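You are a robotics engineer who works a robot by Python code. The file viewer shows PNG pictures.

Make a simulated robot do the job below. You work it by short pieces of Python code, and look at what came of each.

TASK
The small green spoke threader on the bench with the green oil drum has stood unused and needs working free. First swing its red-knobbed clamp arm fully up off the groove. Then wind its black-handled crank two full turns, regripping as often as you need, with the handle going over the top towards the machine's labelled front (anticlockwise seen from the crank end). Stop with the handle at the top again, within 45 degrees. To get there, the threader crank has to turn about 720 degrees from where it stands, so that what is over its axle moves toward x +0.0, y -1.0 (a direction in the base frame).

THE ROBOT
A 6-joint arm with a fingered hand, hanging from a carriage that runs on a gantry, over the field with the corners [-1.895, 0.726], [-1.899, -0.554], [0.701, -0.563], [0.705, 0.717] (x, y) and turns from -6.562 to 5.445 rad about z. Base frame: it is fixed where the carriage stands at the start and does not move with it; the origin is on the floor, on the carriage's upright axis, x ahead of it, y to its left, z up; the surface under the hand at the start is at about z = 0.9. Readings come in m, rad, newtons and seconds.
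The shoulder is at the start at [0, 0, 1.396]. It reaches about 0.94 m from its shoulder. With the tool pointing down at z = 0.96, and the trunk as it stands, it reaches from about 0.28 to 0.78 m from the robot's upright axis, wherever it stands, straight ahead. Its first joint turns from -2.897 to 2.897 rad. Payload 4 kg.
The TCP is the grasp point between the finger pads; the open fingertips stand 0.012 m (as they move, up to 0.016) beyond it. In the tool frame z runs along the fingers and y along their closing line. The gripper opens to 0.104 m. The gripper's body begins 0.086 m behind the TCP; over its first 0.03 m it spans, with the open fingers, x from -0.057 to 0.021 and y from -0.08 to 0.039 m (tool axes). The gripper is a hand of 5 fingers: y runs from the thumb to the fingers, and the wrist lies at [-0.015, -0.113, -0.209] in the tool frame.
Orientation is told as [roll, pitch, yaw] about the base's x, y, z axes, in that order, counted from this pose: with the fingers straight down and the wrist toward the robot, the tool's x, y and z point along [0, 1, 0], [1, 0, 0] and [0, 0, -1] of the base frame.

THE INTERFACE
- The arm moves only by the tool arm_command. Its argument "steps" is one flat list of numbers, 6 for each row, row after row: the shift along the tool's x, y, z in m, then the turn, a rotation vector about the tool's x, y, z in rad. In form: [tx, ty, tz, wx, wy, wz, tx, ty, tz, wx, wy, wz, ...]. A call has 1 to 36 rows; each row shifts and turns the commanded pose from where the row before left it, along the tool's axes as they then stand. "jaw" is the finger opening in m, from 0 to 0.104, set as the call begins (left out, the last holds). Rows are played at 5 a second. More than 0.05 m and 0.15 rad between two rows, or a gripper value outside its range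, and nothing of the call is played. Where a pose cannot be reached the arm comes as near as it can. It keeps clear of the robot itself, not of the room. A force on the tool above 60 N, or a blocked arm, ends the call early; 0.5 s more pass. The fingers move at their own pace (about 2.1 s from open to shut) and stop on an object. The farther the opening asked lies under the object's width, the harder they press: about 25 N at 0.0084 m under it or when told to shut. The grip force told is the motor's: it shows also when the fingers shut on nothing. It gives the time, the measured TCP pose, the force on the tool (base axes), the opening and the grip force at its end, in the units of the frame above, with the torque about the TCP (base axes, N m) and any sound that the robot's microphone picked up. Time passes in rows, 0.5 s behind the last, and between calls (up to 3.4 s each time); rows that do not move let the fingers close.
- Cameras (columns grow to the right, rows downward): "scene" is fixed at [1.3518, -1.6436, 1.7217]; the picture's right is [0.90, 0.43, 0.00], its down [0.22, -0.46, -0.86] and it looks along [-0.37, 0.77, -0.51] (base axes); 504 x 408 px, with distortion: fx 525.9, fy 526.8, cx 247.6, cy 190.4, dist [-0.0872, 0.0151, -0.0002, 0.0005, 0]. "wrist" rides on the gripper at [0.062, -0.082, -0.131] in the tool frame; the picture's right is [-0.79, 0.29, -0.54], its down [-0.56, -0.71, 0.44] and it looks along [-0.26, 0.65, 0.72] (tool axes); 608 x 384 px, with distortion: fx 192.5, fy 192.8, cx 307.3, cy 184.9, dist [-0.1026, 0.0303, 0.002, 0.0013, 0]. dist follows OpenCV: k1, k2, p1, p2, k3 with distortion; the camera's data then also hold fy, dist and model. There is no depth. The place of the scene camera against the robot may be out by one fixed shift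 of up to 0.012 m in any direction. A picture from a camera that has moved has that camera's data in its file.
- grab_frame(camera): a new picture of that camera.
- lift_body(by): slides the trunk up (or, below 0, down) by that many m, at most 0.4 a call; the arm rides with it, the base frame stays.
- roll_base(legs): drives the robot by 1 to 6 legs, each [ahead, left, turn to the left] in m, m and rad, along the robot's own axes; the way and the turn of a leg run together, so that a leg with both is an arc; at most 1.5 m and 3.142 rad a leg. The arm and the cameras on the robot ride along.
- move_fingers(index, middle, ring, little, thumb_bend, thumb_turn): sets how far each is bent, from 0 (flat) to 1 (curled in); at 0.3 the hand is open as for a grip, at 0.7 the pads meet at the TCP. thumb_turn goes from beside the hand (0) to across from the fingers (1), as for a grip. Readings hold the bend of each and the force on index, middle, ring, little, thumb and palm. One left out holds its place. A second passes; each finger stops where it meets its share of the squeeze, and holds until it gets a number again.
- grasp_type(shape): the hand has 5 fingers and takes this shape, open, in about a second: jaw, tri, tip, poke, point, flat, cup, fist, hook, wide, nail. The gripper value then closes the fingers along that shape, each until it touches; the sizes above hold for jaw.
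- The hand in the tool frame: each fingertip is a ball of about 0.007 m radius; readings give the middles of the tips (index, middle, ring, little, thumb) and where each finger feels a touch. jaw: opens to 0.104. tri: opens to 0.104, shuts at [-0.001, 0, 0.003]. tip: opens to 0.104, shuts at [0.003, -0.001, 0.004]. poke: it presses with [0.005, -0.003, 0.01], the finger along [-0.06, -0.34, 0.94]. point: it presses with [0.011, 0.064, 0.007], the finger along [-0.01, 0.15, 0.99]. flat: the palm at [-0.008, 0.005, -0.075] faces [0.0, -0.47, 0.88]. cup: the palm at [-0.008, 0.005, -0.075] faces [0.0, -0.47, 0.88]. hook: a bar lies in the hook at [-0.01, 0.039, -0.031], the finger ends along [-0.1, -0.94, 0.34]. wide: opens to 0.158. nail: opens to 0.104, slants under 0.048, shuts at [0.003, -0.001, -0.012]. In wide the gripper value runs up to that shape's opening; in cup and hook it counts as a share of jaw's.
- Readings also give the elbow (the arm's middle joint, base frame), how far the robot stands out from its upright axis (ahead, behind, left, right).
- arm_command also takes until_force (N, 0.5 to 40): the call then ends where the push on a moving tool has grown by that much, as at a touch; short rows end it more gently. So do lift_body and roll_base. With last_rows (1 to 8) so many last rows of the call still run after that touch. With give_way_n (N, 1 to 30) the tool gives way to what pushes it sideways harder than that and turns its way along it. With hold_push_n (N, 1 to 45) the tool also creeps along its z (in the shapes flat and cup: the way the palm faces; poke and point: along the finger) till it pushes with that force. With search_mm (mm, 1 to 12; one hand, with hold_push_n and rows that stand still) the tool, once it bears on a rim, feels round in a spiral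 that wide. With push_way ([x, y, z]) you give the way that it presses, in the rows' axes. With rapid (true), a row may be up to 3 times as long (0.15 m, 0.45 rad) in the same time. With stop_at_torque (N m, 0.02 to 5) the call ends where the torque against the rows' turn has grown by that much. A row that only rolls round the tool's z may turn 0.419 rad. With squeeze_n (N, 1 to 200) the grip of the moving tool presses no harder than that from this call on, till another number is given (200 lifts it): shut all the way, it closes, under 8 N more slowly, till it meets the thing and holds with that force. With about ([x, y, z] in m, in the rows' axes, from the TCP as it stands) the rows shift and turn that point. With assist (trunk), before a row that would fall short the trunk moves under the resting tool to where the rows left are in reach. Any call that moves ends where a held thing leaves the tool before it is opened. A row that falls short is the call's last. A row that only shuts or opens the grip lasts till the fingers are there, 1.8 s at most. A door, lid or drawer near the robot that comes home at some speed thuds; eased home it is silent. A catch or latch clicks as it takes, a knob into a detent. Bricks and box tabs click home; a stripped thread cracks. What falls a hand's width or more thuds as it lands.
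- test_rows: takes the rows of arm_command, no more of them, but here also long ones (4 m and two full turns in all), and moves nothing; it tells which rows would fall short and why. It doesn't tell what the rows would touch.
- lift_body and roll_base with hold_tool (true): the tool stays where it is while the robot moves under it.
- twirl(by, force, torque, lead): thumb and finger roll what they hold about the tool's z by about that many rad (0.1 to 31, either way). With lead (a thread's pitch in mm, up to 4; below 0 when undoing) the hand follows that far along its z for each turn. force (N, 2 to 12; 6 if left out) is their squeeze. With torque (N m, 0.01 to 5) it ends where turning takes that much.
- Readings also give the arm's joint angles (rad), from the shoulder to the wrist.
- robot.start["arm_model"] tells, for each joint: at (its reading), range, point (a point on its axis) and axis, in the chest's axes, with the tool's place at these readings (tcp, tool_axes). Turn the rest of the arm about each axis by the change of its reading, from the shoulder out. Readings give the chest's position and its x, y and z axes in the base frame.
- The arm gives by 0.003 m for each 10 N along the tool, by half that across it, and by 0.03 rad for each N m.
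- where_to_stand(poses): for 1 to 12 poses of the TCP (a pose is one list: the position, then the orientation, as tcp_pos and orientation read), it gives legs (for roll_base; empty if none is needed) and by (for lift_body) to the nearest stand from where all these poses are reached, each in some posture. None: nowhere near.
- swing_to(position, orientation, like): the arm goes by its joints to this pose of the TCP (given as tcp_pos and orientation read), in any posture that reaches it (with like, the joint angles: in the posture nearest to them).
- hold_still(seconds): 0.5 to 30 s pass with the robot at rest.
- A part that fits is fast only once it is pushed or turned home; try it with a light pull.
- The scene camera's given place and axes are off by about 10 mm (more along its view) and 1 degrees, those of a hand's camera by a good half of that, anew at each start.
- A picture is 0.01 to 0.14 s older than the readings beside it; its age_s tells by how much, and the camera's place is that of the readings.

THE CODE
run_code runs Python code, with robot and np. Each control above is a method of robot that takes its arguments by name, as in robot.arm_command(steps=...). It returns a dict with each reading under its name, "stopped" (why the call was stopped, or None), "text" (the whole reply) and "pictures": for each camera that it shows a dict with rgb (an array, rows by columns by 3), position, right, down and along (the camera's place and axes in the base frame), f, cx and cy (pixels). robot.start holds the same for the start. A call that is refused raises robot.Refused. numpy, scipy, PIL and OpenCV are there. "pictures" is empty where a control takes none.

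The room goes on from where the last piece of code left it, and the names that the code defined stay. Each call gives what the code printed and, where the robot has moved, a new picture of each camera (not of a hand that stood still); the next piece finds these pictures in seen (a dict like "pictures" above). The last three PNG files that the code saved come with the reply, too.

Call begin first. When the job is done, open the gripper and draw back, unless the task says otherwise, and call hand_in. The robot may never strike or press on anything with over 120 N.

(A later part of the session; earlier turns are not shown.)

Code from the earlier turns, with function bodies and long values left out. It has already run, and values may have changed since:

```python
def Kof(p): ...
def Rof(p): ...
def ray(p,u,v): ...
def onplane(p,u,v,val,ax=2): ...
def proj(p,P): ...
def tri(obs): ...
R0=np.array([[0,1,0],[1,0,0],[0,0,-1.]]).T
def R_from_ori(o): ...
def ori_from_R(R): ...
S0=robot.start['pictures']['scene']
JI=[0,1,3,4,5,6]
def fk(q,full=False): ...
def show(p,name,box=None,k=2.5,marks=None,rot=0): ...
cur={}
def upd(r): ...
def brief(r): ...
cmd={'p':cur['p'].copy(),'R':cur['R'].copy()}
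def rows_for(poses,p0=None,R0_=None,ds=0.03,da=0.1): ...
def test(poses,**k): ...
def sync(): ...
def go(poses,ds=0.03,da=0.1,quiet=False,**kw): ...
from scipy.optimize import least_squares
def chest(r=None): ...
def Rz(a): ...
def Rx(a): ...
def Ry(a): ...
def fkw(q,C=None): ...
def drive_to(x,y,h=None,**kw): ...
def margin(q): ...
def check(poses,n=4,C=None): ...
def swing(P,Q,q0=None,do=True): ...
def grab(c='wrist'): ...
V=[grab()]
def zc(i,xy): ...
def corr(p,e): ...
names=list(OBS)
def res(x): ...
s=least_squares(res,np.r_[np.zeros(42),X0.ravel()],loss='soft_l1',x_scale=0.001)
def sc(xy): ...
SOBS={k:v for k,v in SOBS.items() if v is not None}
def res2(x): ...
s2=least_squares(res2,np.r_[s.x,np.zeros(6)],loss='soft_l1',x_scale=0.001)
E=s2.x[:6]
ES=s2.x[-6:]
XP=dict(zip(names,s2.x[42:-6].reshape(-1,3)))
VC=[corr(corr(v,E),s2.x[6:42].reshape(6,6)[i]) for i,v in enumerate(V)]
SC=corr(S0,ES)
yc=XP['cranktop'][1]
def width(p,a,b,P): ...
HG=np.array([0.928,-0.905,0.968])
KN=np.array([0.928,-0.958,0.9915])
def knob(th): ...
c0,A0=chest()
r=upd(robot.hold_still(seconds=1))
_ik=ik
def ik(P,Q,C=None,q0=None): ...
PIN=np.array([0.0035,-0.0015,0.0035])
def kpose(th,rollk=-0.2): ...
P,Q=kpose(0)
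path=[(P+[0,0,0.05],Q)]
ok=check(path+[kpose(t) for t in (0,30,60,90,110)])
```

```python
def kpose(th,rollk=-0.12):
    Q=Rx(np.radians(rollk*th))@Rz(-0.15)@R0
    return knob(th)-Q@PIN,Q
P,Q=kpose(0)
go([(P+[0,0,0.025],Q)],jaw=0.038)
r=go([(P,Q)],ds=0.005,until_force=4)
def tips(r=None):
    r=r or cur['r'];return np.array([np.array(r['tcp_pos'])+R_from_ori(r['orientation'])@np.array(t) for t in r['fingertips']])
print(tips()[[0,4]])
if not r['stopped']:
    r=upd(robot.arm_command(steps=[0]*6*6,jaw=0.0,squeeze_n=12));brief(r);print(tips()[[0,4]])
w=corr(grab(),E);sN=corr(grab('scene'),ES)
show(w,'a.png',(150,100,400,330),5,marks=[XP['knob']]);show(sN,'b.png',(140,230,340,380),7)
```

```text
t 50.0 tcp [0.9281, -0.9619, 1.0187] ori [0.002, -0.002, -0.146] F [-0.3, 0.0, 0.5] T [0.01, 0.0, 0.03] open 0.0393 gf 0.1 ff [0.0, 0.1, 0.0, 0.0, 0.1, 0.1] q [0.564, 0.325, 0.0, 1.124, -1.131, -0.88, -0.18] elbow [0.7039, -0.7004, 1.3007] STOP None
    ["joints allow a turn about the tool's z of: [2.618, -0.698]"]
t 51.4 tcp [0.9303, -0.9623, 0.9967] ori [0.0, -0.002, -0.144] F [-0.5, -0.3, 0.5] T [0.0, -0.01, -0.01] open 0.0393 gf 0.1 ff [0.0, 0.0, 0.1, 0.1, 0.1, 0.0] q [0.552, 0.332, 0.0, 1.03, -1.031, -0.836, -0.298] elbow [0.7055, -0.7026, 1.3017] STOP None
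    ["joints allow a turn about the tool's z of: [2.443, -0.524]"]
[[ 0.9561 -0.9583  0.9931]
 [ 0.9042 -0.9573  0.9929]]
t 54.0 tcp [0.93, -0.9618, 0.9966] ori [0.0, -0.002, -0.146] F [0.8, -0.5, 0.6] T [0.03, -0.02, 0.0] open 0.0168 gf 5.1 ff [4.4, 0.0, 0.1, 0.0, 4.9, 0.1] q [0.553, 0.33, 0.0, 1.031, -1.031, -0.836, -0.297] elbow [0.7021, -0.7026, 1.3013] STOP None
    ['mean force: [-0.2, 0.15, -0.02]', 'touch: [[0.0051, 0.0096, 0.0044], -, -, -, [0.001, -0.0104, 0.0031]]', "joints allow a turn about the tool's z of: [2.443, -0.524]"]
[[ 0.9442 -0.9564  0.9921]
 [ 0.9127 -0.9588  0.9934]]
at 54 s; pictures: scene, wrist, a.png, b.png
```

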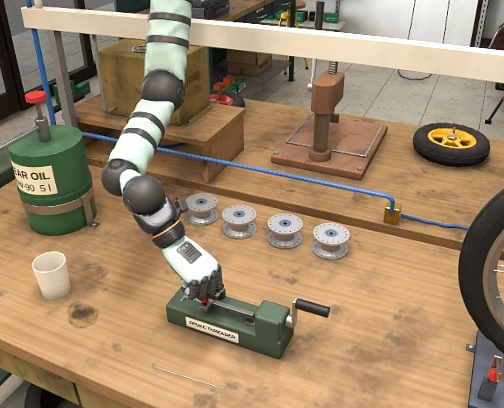

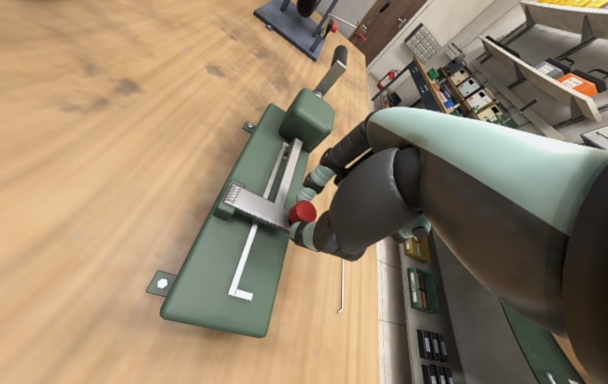

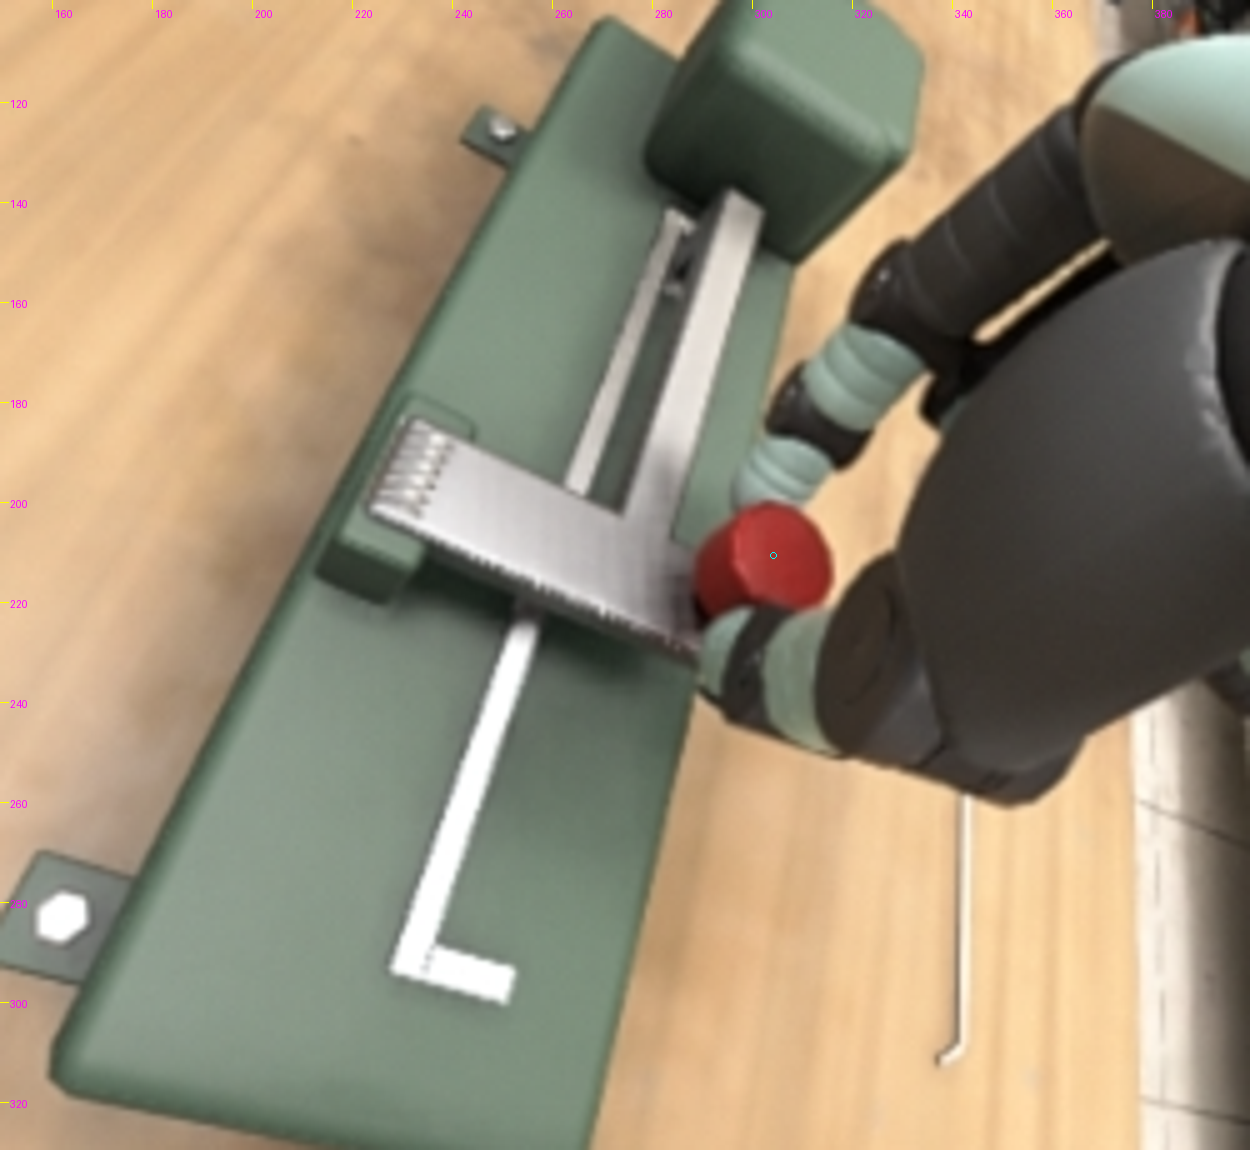

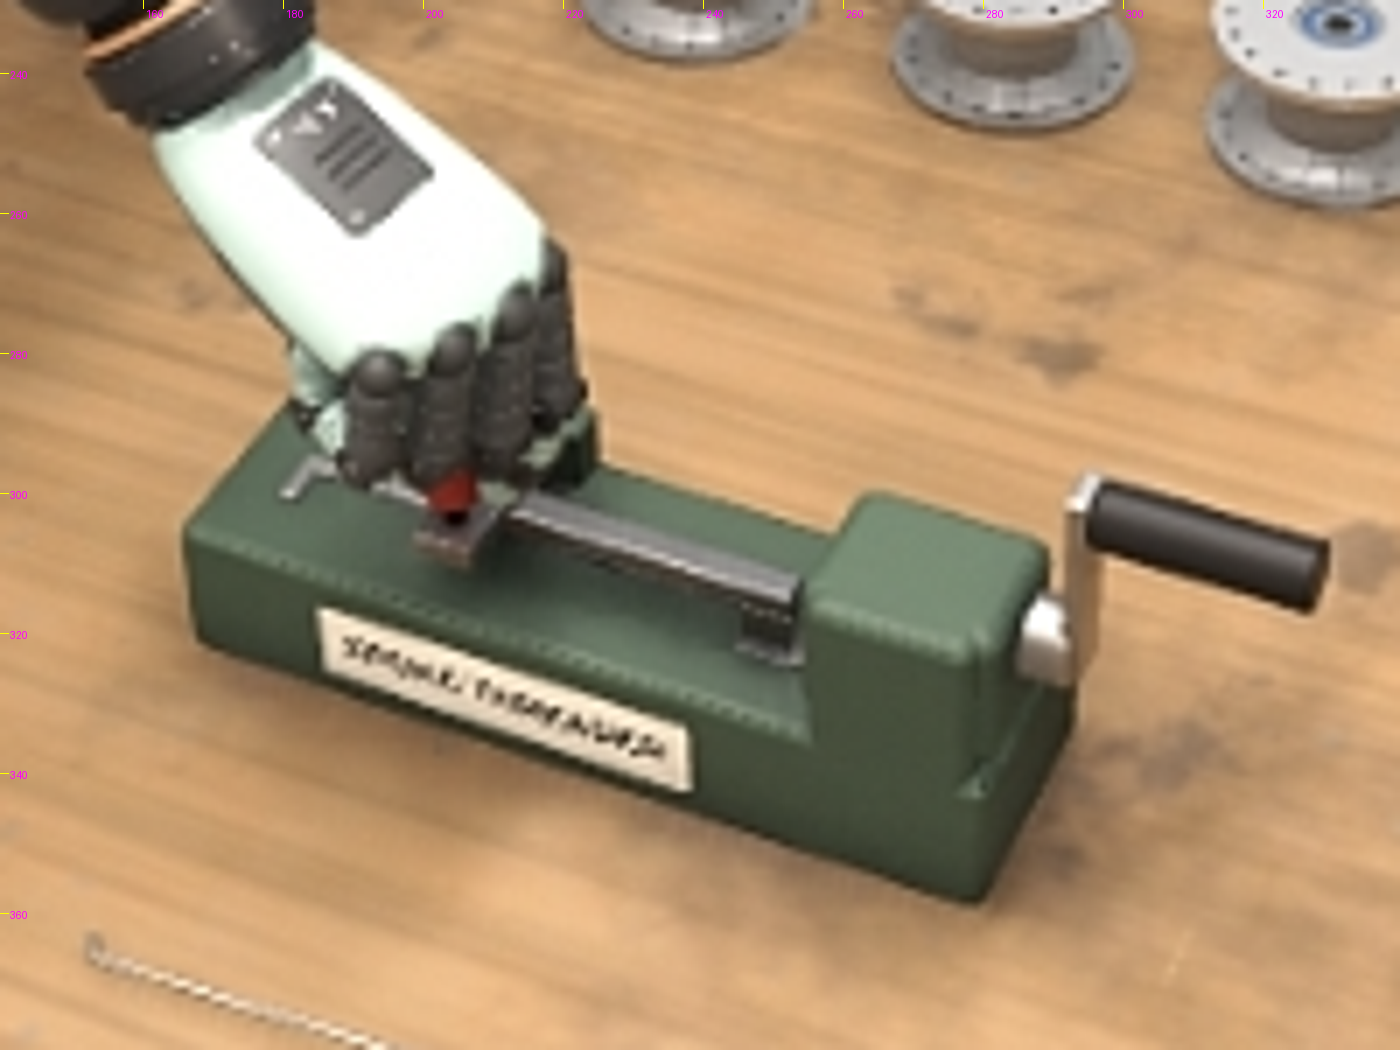

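```python
robot.hold_still(seconds=1.0)
def touchline(r): return [l for l in r['text'].split('\n') if l.startswith('touch')]
def swingk(a,b,step=10,uf=7):
    global thk
    for t in np.arange(a+step,b+0.1,step):
        r=go([kpose(x) for x in np.linspace(t-step,t,5)[1:]],until_force=uf,quiet=True)
        thk=t
        print(t,'tcp',r['tcp_pos'],'F',r['wrist_force'],'open',r['opening'],'ff',r['finger forces'],touchline(r),r['stopped'])
        if r['stopped'] or r['opening']<0.012 or np.linalg.norm(r['wrist_force'])>10: break
swingk(0,40)
w=corr(grab(),E);sN=corr(grab('scene'),ES)
show(w,'a.png',(150,100,400,330),5,marks=[HG+Rx(-np.radians(thk))@(XP[n]-HG) for n in ('knob','s+','s-','front')]);show(sN,'b.png',(140,230,340,380),7)
```

```text
10.0 tcp [0.9289, -0.9565, 1.0039] F [-0.9, 0.3, -2.7] open 0.0149 ff [9.6, 0.1, 0.1, 0.0, 10.8, 0.1] ['touch: [[0.0055, 0.0083, 0.0038], -, -, -, [-0.0013, -0.0102, 0.003]]'] None
20.0 tcp [0.9284, -0.9502, 1.0124] F [-0.4, 0.6, -2.6] open 0.0144 ff [10.1, 0.0, 0.0, 0.1, 10.4, 0.1] ['touch: [[0.0048, 0.0081, 0.0047], -, -, -, [-0.0002, -0.0103, 0.0025]]'] None
30.0 tcp [0.9287, -0.9424, 1.0199] F [-0.9, -0.5, -2.3] open 0.0134 ff [10.5, 0.0, 0.1, 0.0, 10.7, 0.1] ['touch: [[0.0045, 0.0087, 0.0039], -, -, -, [-0.0004, -0.0101, 0.0017]]'] None
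40.0 tcp [0.9294, -0.9332, 1.024] F [-0.4, -1.3, -1.8] open 0.0146 ff [9.5, 0.1, 0.0, 0.0, 10.6, 0.0] ['touch: [[0.0046, 0.0084, 0.0028], -, -, -, [-0.0016, -0.0097, 0.0015]]'] None
at 60 s; pictures: scene, wrist, a.png, b.png
```

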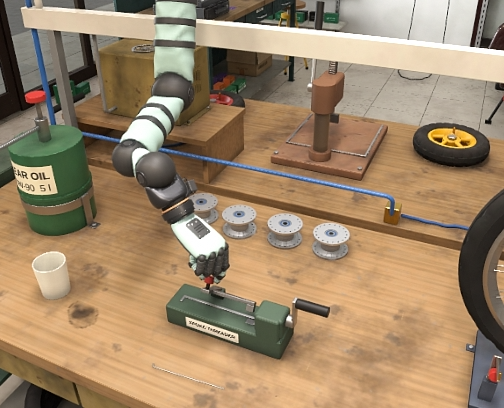

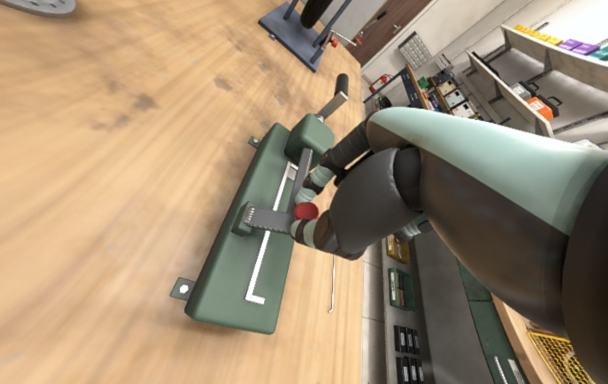

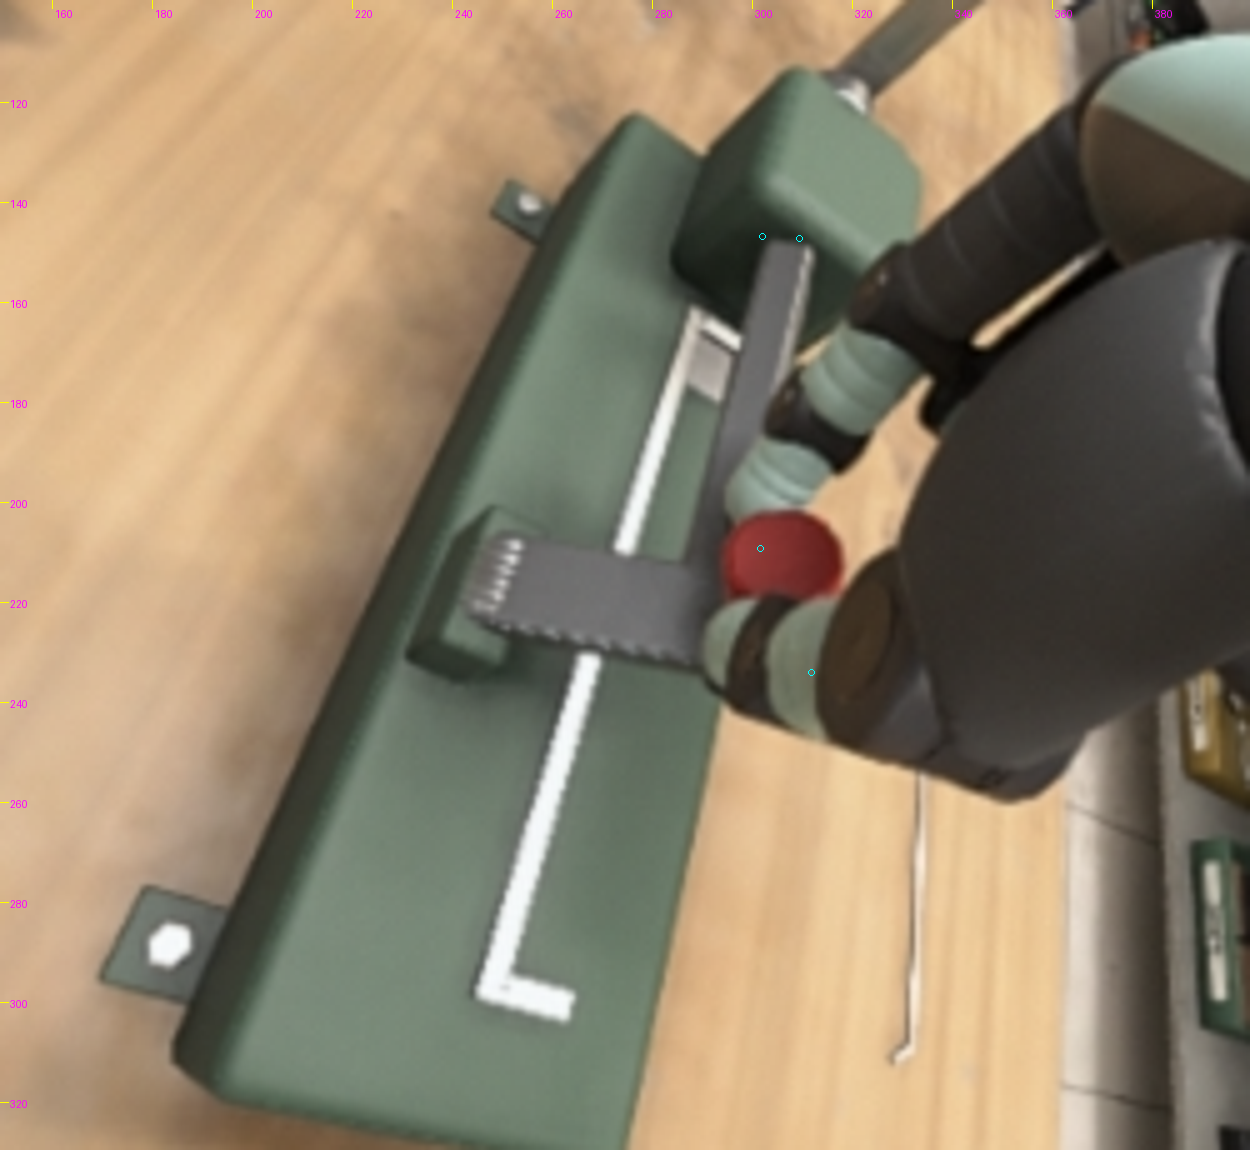

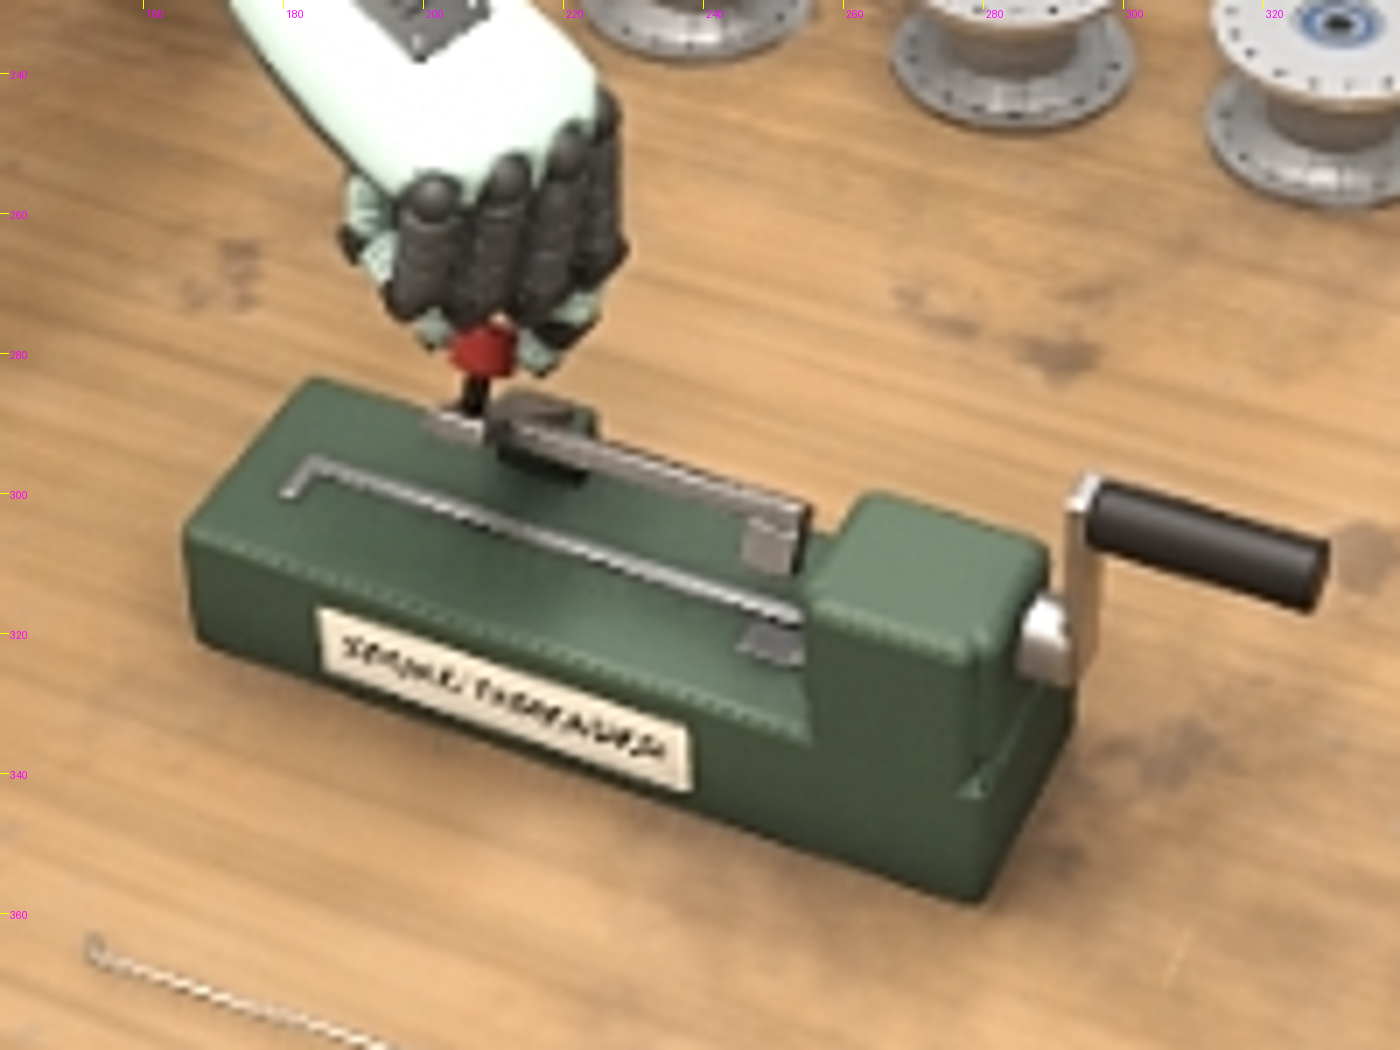

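```python
def swingk(a,b,step=5,uf=4,lim=6):
    global thk
    for t in np.arange(a+step,b+0.1,step):
        r=go([kpose(x) for x in np.linspace(t-step,t,4)[1:]]+[kpose(t)]*2,until_force=uf,quiet=True)
        thk=t;F=np.array(r['wrist_force']);rad=knob(t)-HG;rad/=np.linalg.norm(rad);tan=np.array([0,rad[2],-rad[1]])
        print(t,'tcp',r['tcp_pos'],'Ft %.1f Fr %.1f Fx %.1f'%(F@tan,F@rad,F[0]),'open',r['opening'],'ff',r['finger forces'],touchline(r),r['stopped'],[l for l in r['text'].split('\n') if 'sound' in l or 'heard' in l])
        if r['stopped'] or r['opening']<0.011 or np.linalg.norm(F)>lim: break
swingk(40,90)
w=corr(grab(),E);sN=corr(grab('scene'),ES)
show(w,'a.png',(150,100,400,330),5,marks=[HG+Rx(-np.radians(thk))@(XP[n]-HG) for n in ('knob','s+','s-','front')]);show(sN,'b.png',(140,230,340,380),7,marks=[HG+Rx(-np.radians(thk))@(XP[n]-HG) for n in ('knob','s+','s-','front')])
```

```text
45.0 tcp [0.9292, -0.9286, 1.027] Ft -1.2 Fr -3.0 Fx 0.4 open 0.0147 ff [10.2, 0.0, 0.0, 0.0, 10.4, 0.0] ['touch: [[0.0051, 0.0091, 0.0031], -, -, -, [0.0005, -0.0098, 0.0014]]'] None []
50.0 tcp [0.9289, -0.9241, 1.0288] Ft -2.0 Fr -2.0 Fx -1.0 open 0.0147 ff [9.6, 0.1, 0.0, 0.1, 10.7, 0.1] ['touch: [[0.0058, 0.0087, 0.0031], -, -, -, [-0.001, -0.0106, 0.0006]]'] None []
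55.0 tcp [0.9285, -0.9203, 1.0291] Ft -1.1 Fr -2.1 Fx -0.6 open 0.0146 ff [9.3, 0.0, 0.1, 0.1, 10.9, 0.0] ['touch: [[0.005, 0.0078, 0.0032], -, -, -, [-0.0002, -0.0112, 0.0006]]'] None []
60.0 tcp [0.9289, -0.9143, 1.0304] Ft -1.3 Fr -2.2 Fx -1.1 open 0.0146 ff [9.3, 0.1, 0.0, 0.0, 10.7, 0.1] ['touch: [[0.005, 0.0085, 0.0023], -, -, -, [0.0, -0.0097, 0.0008]]'] None []
65.0 tcp [0.9302, -0.9096, 1.03] Ft -1.9 Fr -3.0 Fx -0.5 open 0.0149 ff [10.7, 0.1, 0.0, 0.0, 10.6, 0.1] ['touch: [[0.0053, 0.0076, 0.0031], -, -, -, [0.0001, -0.0101, 0.0016]]'] None []
70.0 tcp [0.9305, -0.9046, 1.0301] Ft -2.9 Fr -3.6 Fx -1.6 open 0.015 ff [10.1, 0.0, 0.0, 0.0, 10.9, 0.0] ['touch: [[0.0053, 0.0078, 0.0032], -, -, -, [-0.0003, -0.0097, 0.0011]]'] None []
75.0 tcp [0.9296, -0.8997, 1.0296] Ft -1.8 Fr -1.1 Fx 0.2 open 0.0152 ff [10.6, 0.0, 0.1, 0.0, 9.8, 0.1] ['touch: [[0.0045, 0.0076, 0.0031], -, -, -, [-0.0001, -0.0102, 0.0008]]'] None []
80.0 tcp [0.9307, -0.8943, 1.0286] Ft -0.3 Fr -2.1 Fx 0.9 open 0.0156 ff [11.0, 0.0, 0.0, 0.0, 9.9, 0.0] ['touch: [[0.0048, 0.0081, 0.0021], -, -, -, [-0.0002, -0.0102, 0.0012]]'] None []
t 71.0 tcp [0.9294, -0.8932, 1.0279] ori [-0.178, -0.029, -0.143] F [0.7, -1.5, -1.1] T [-0.04, 0.02, -0.04] open 0.0157 gf 12.2 ff [10.3, 0.0, 0.0, 0.0, 9.4, 0.0] q [0.496, 0.003, 0.0, 1.574, -0.991, -0.881, -0.271] elbow [0.6878, -0.5848, 1.2705] STOP stopped in row 4: the force on the tool changed by as much as was asked; the commanded pose now lies on the row's line, as far along as the tool got
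    ['touch: [[0.005, 0.0074, 0.0019], -, -, -, [-0.0013, -0.0095, 0.001]]', "joints allow a turn about the tool's z of: [1.745, -0.524]", "stopped in row 4: the force on the tool changed by as much as was asked; the commanded pose now lies on the row's line, as far along as the tool got"]
85.0 tcp [0.9294, -0.8932, 1.0279] Ft -1.1 Fr -1.5 Fx 0.7 open 0.0157 ff [10.3, 0.0, 0.0, 0.0, 9.4, 0.0] ['touch: [[0.005, 0.0074, 0.0019], -, -, -, [-0.0013, -0.0095, 0.001]]'] stopped in row 4: the force on the tool changed by as much as was asked; the commanded pose now lies on the row's line, as far along as the tool got []
at 71 s; pictures: scene, wrist, a.png, b.png
```

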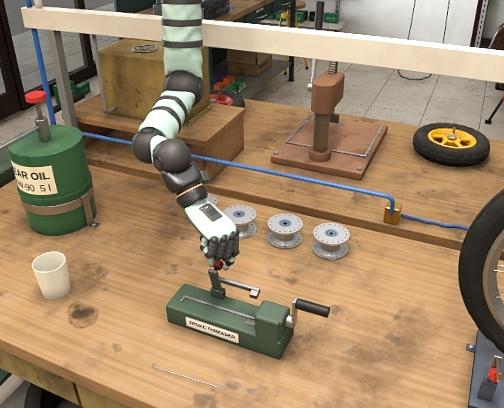

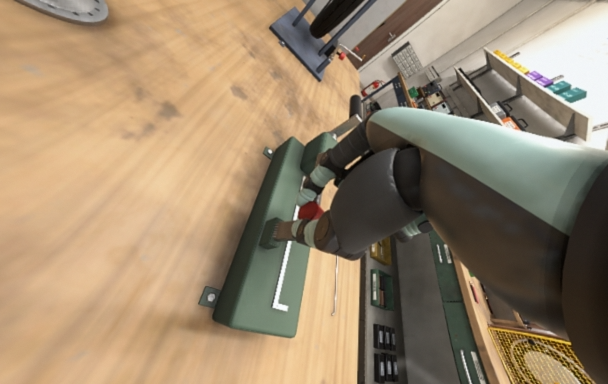

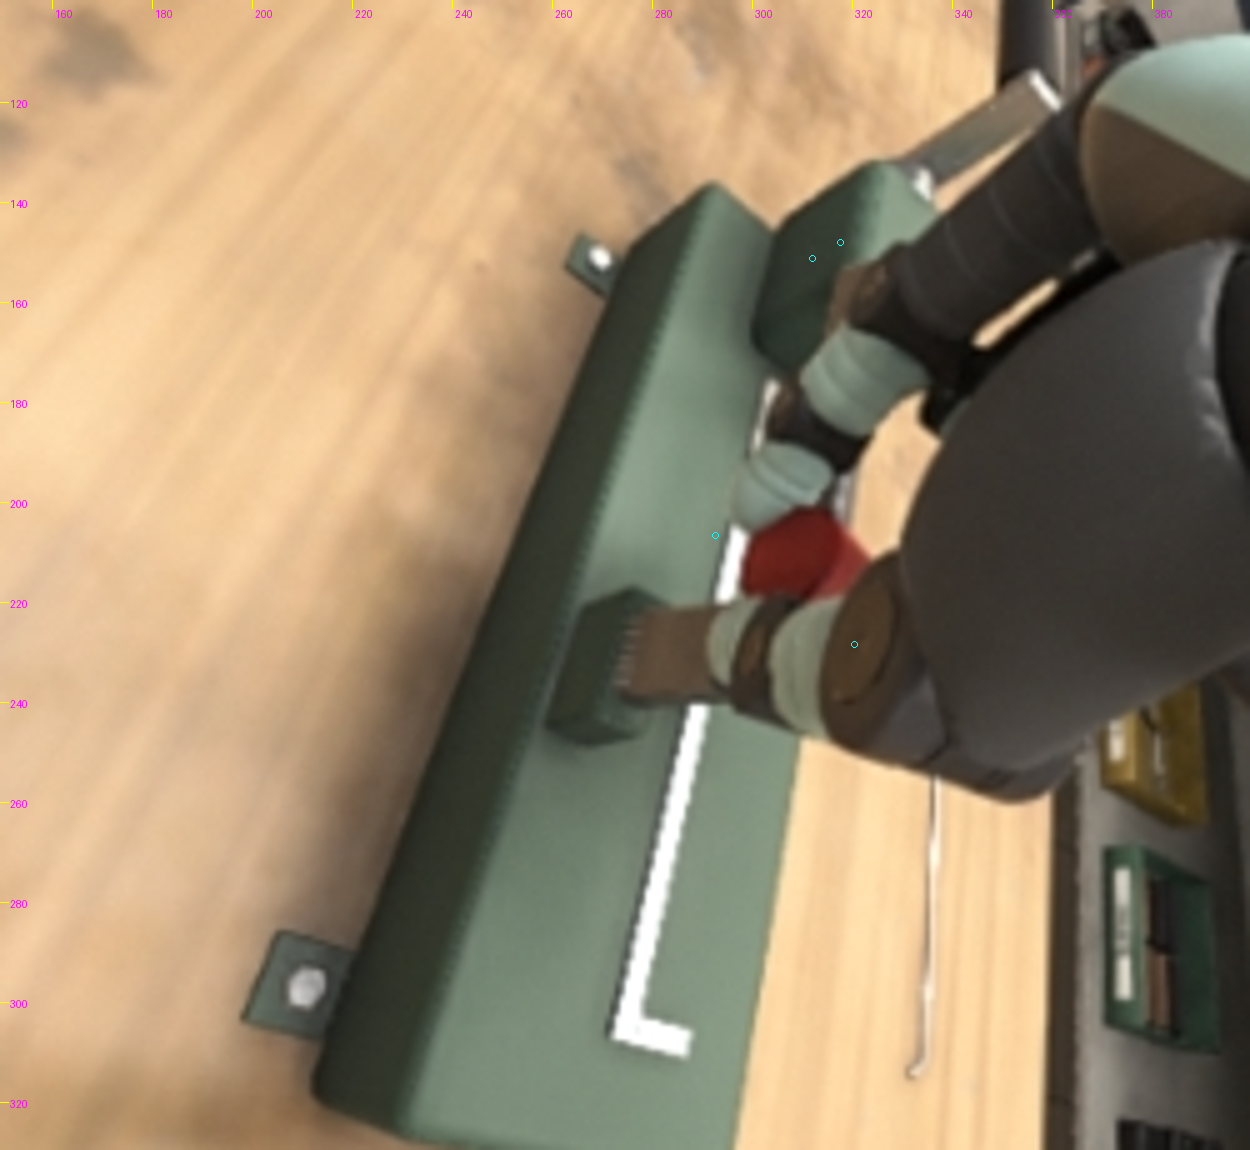

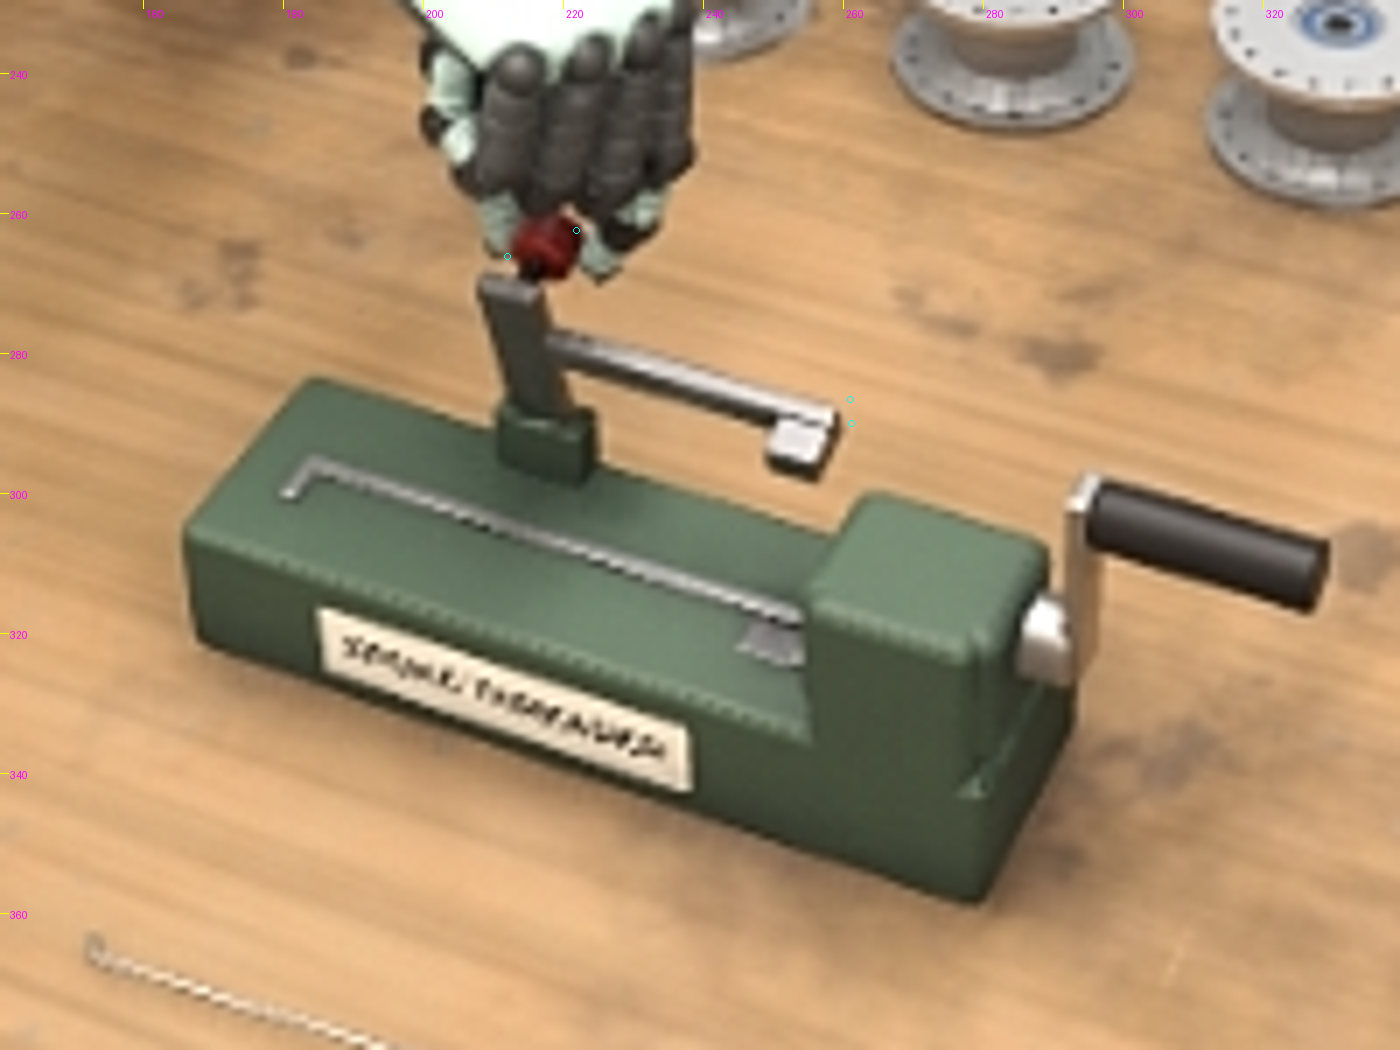

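```python
def fit_angle(cam,name,uv):
    ths=np.arange(0,130,0.5);d=[np.linalg.norm(proj(cam,HG+Rx(-np.radians(t))@(XP[name]-HG))[0]-uv) for t in ths];i=np.argmin(d);return ths[i],round(d[i],2)
print(fit_angle(SC,'front',sc((485,276))),fit_angle(SC,'s-',sc((836,408))))
sA=sN
r=go([kpose(x) for x in np.linspace(83,92,10)]+[kpose(92)],until_force=6)
sB=corr(grab('scene'),ES);w=corr(grab(),E)
show(sB,'b.png',(140,230,340,380),7,marks=[HG+Rx(-np.radians(t))@(XP[n]-HG) for n in ('s-','front') for t in (60,70,80,90,100)])
show(w,'a.png',(150,100,400,330),5)
```

```text
(np.float64(75.5), np.float64(1.02)) (np.float64(77.5), np.float64(1.01))
t 72.6 tcp [0.929, -0.8836, 1.0266] ori [-0.179, -0.026, -0.154] F [-0.4, 0.9, -0.2] T [-0.03, 0.0, -0.05] open 0.0092 gf 11.8 ff [0.0, 0.0, 0.1, 0.0, 0.1, 0.0] q [0.483, -0.021, 0.0, 1.6, -0.969, -0.881, -0.274] elbow [0.686, -0.5787, 1.2693] STOP stopped in row 6: the held thing left the tool; the commanded pose is now the measured one
    ["joints allow a turn about the tool's z of: [1.745, -0.524]", 'stopped in row 6: the held thing left the tool; the commanded pose is now the measured one']
at 73 s; pictures: scene, wrist, b.png, a.png
```

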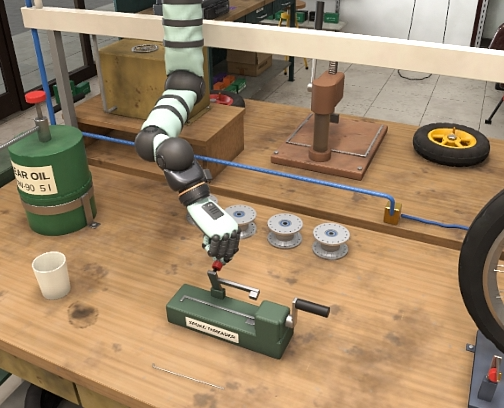

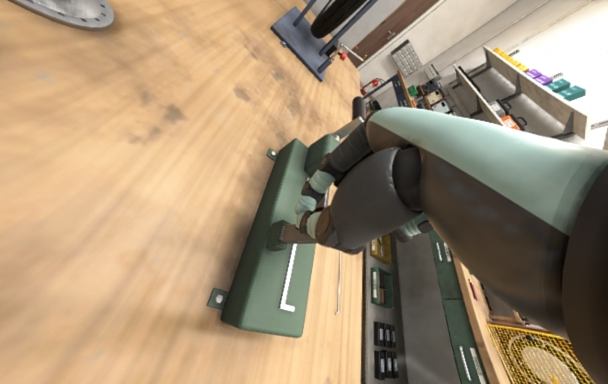

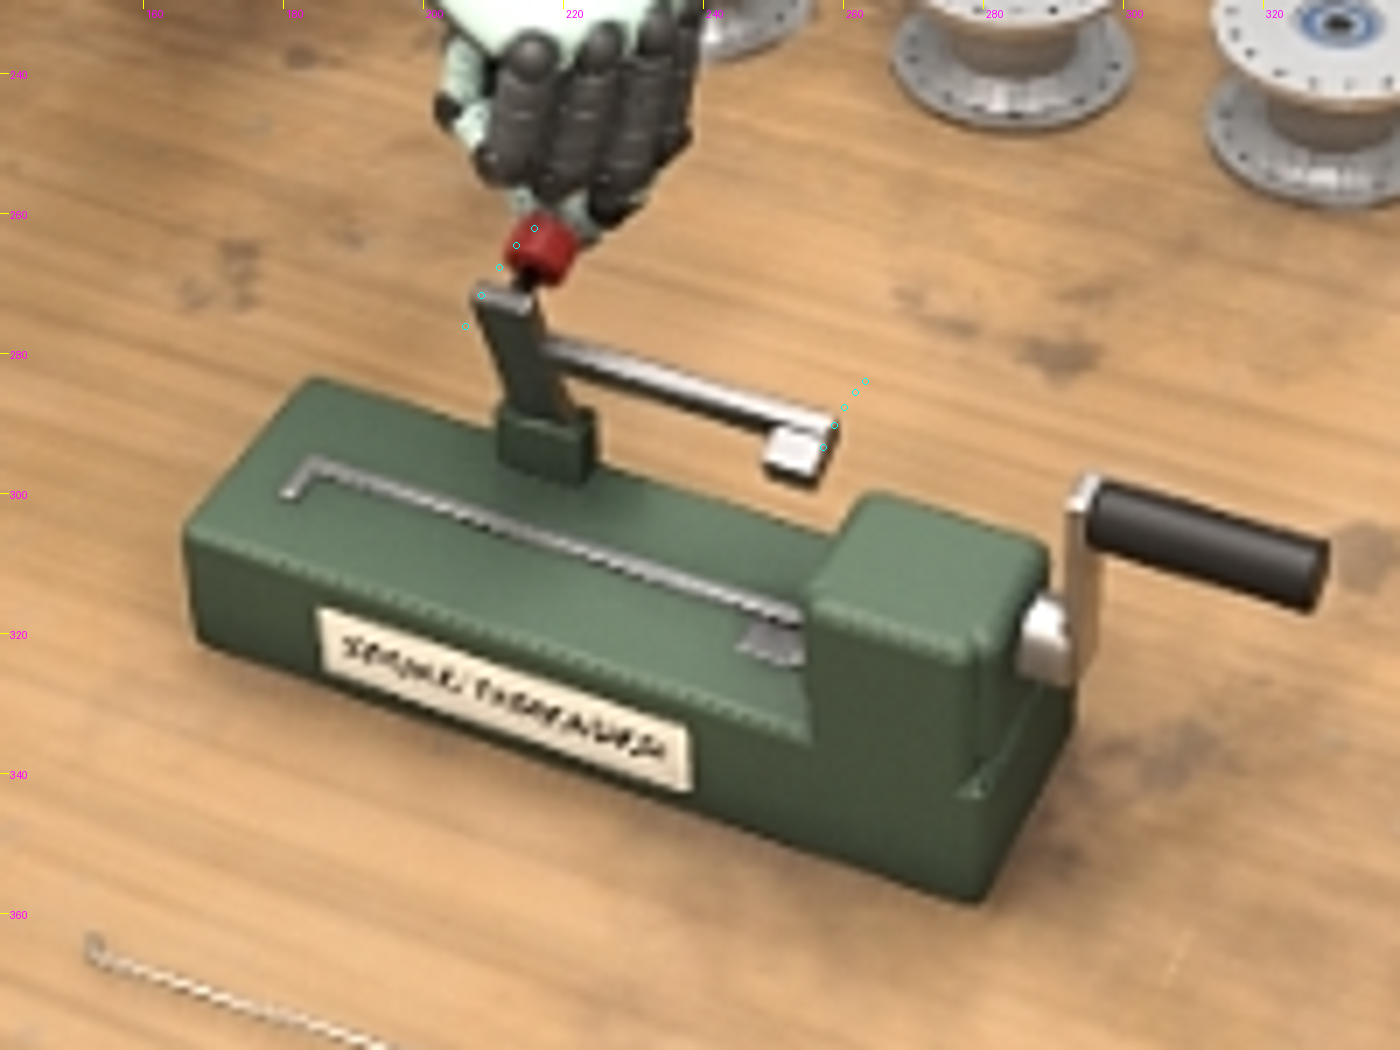

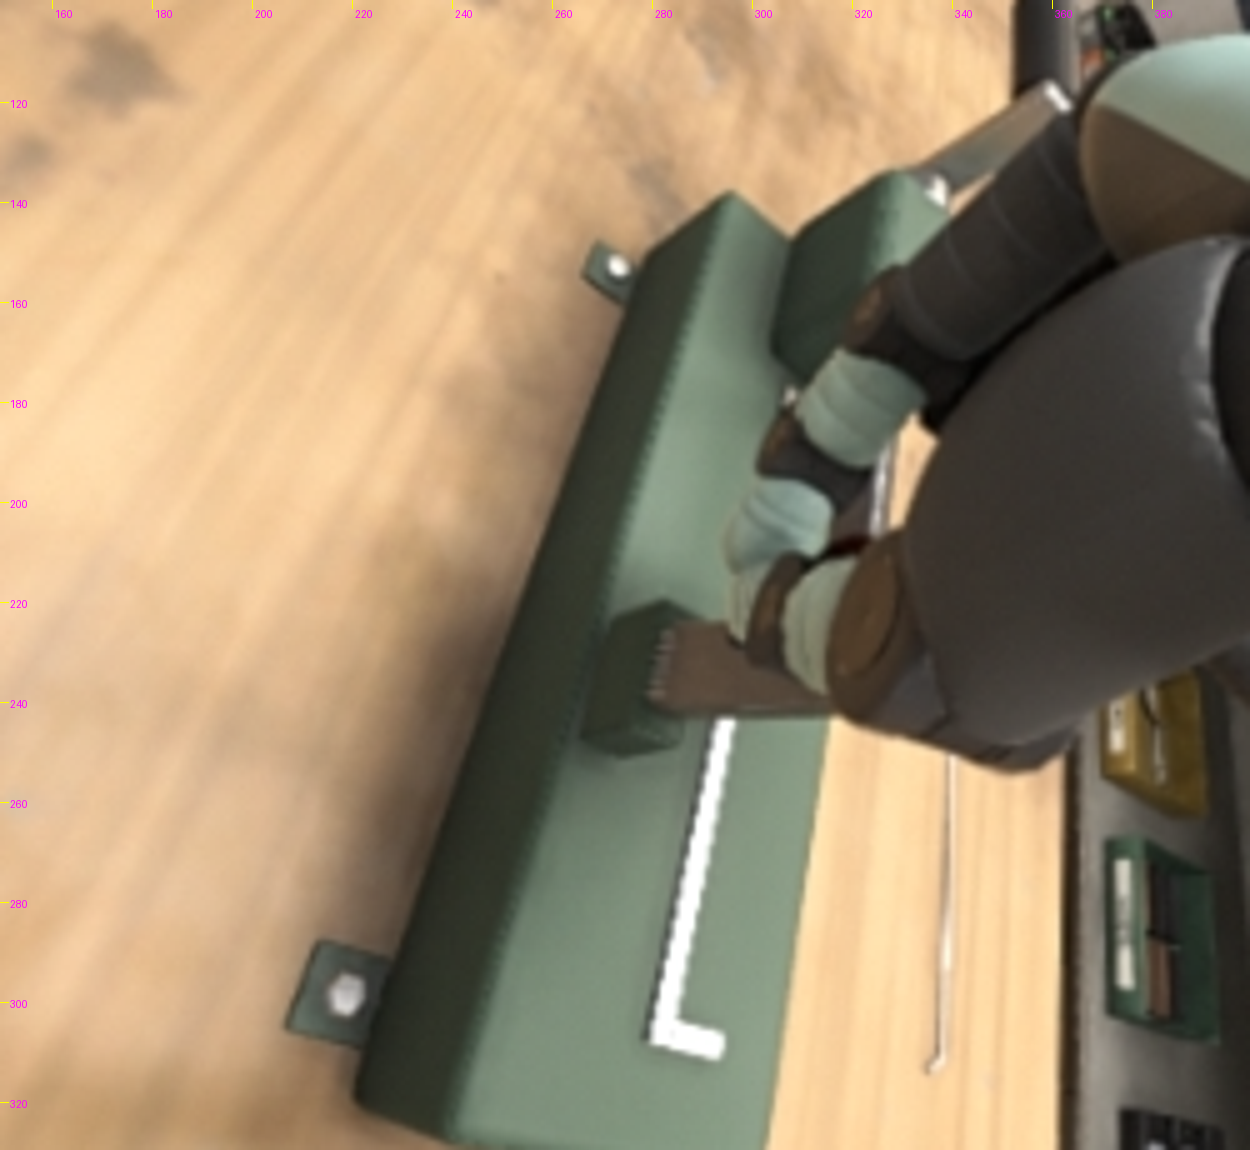

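```python
sync()
go([(cmd['p']+[0,0.006,0.003],None),(cmd['p']+[0,0.006,0.055],None)],ds=0.01)
Qp=Rz(-0.3)@R0
path=[([0.93,-0.965,1.08],Qp)]
if check(path): go(path)
r=upd(robot.grasp_type(shape='poke'));print(r['fingertips'])
r=upd(robot.hold_still(seconds=0.7));print(r['fingertips'])
FT=np.array(r['fingertips'][0])
sC=corr(grab('scene'),ES);w=corr(grab(),E)
mk=lambda ts:[HG+Rx(-np.radians(t))@(XP[n]-HG) for n in ('s-','front','knob') for t in ts]
show(sC,'b.png',(180,240,280,320),14,marks=mk((60,70,80,90)))
show(w,'a.png',(150,100,400,330),5,marks=mk((60,70,80,90)))
```

```text
t 74.9 tcp [0.9291, -0.8794, 1.0817] ori [-0.179, -0.026, -0.154] F [-0.5, 0.5, 0.9] T [0.02, 0.03, -0.02] open 0.0001 gf 11.8 ff [0.0, 0.1, 0.1, 0.1, 0.0, 0.0] q [0.511, 0.003, 0.0, 1.773, -1.234, -0.97, 0.023] elbow [0.6885, -0.5889, 1.2693] STOP None
    ["joints allow a turn about the tool's z of: [1.571, -0.175]"]
  q [ 0.56  0.29  1.4  -1.27 -0.97  0.19] elbow [ 0.7007 -0.6894  1.2939] wrist [ 0.8172 -0.9459  1.2892]
worst 0.0 margin 0.185
t 76.0 tcp [0.9288, -0.9676, 1.0799] ori [0.003, 0.002, -0.298] F [0.3, 0.5, 0.1] T [0.02, -0.02, -0.01] open 0.0001 gf 12.0 ff [0.0, 0.1, 0.1, 0.0, 0.1, 0.1] q [0.56, 0.297, 0.0, 1.391, -1.272, -0.969, 0.192] elbow [0.6999, -0.6917, 1.2954] STOP None
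    ["joints allow a turn about the tool's z of: [0.698, -0.175]"]
[[0.0053, 0.0061, 0.0049], [-0.0105, -0.0028, -0.0418], [-0.0264, -0.0069, -0.0517], [-0.0423, -0.0105, -0.0539], [0.0101, 0.0, -0.0361]]
[[0.0052, -0.0005, 0.0029], [-0.0098, -0.0033, -0.0475], [-0.0255, -0.0067, -0.0547], [-0.0414, -0.0102, -0.0621], [0.0075, -0.003, -0.0401]]
at 78 s; pictures: scene, wrist, b.png, a.png
```

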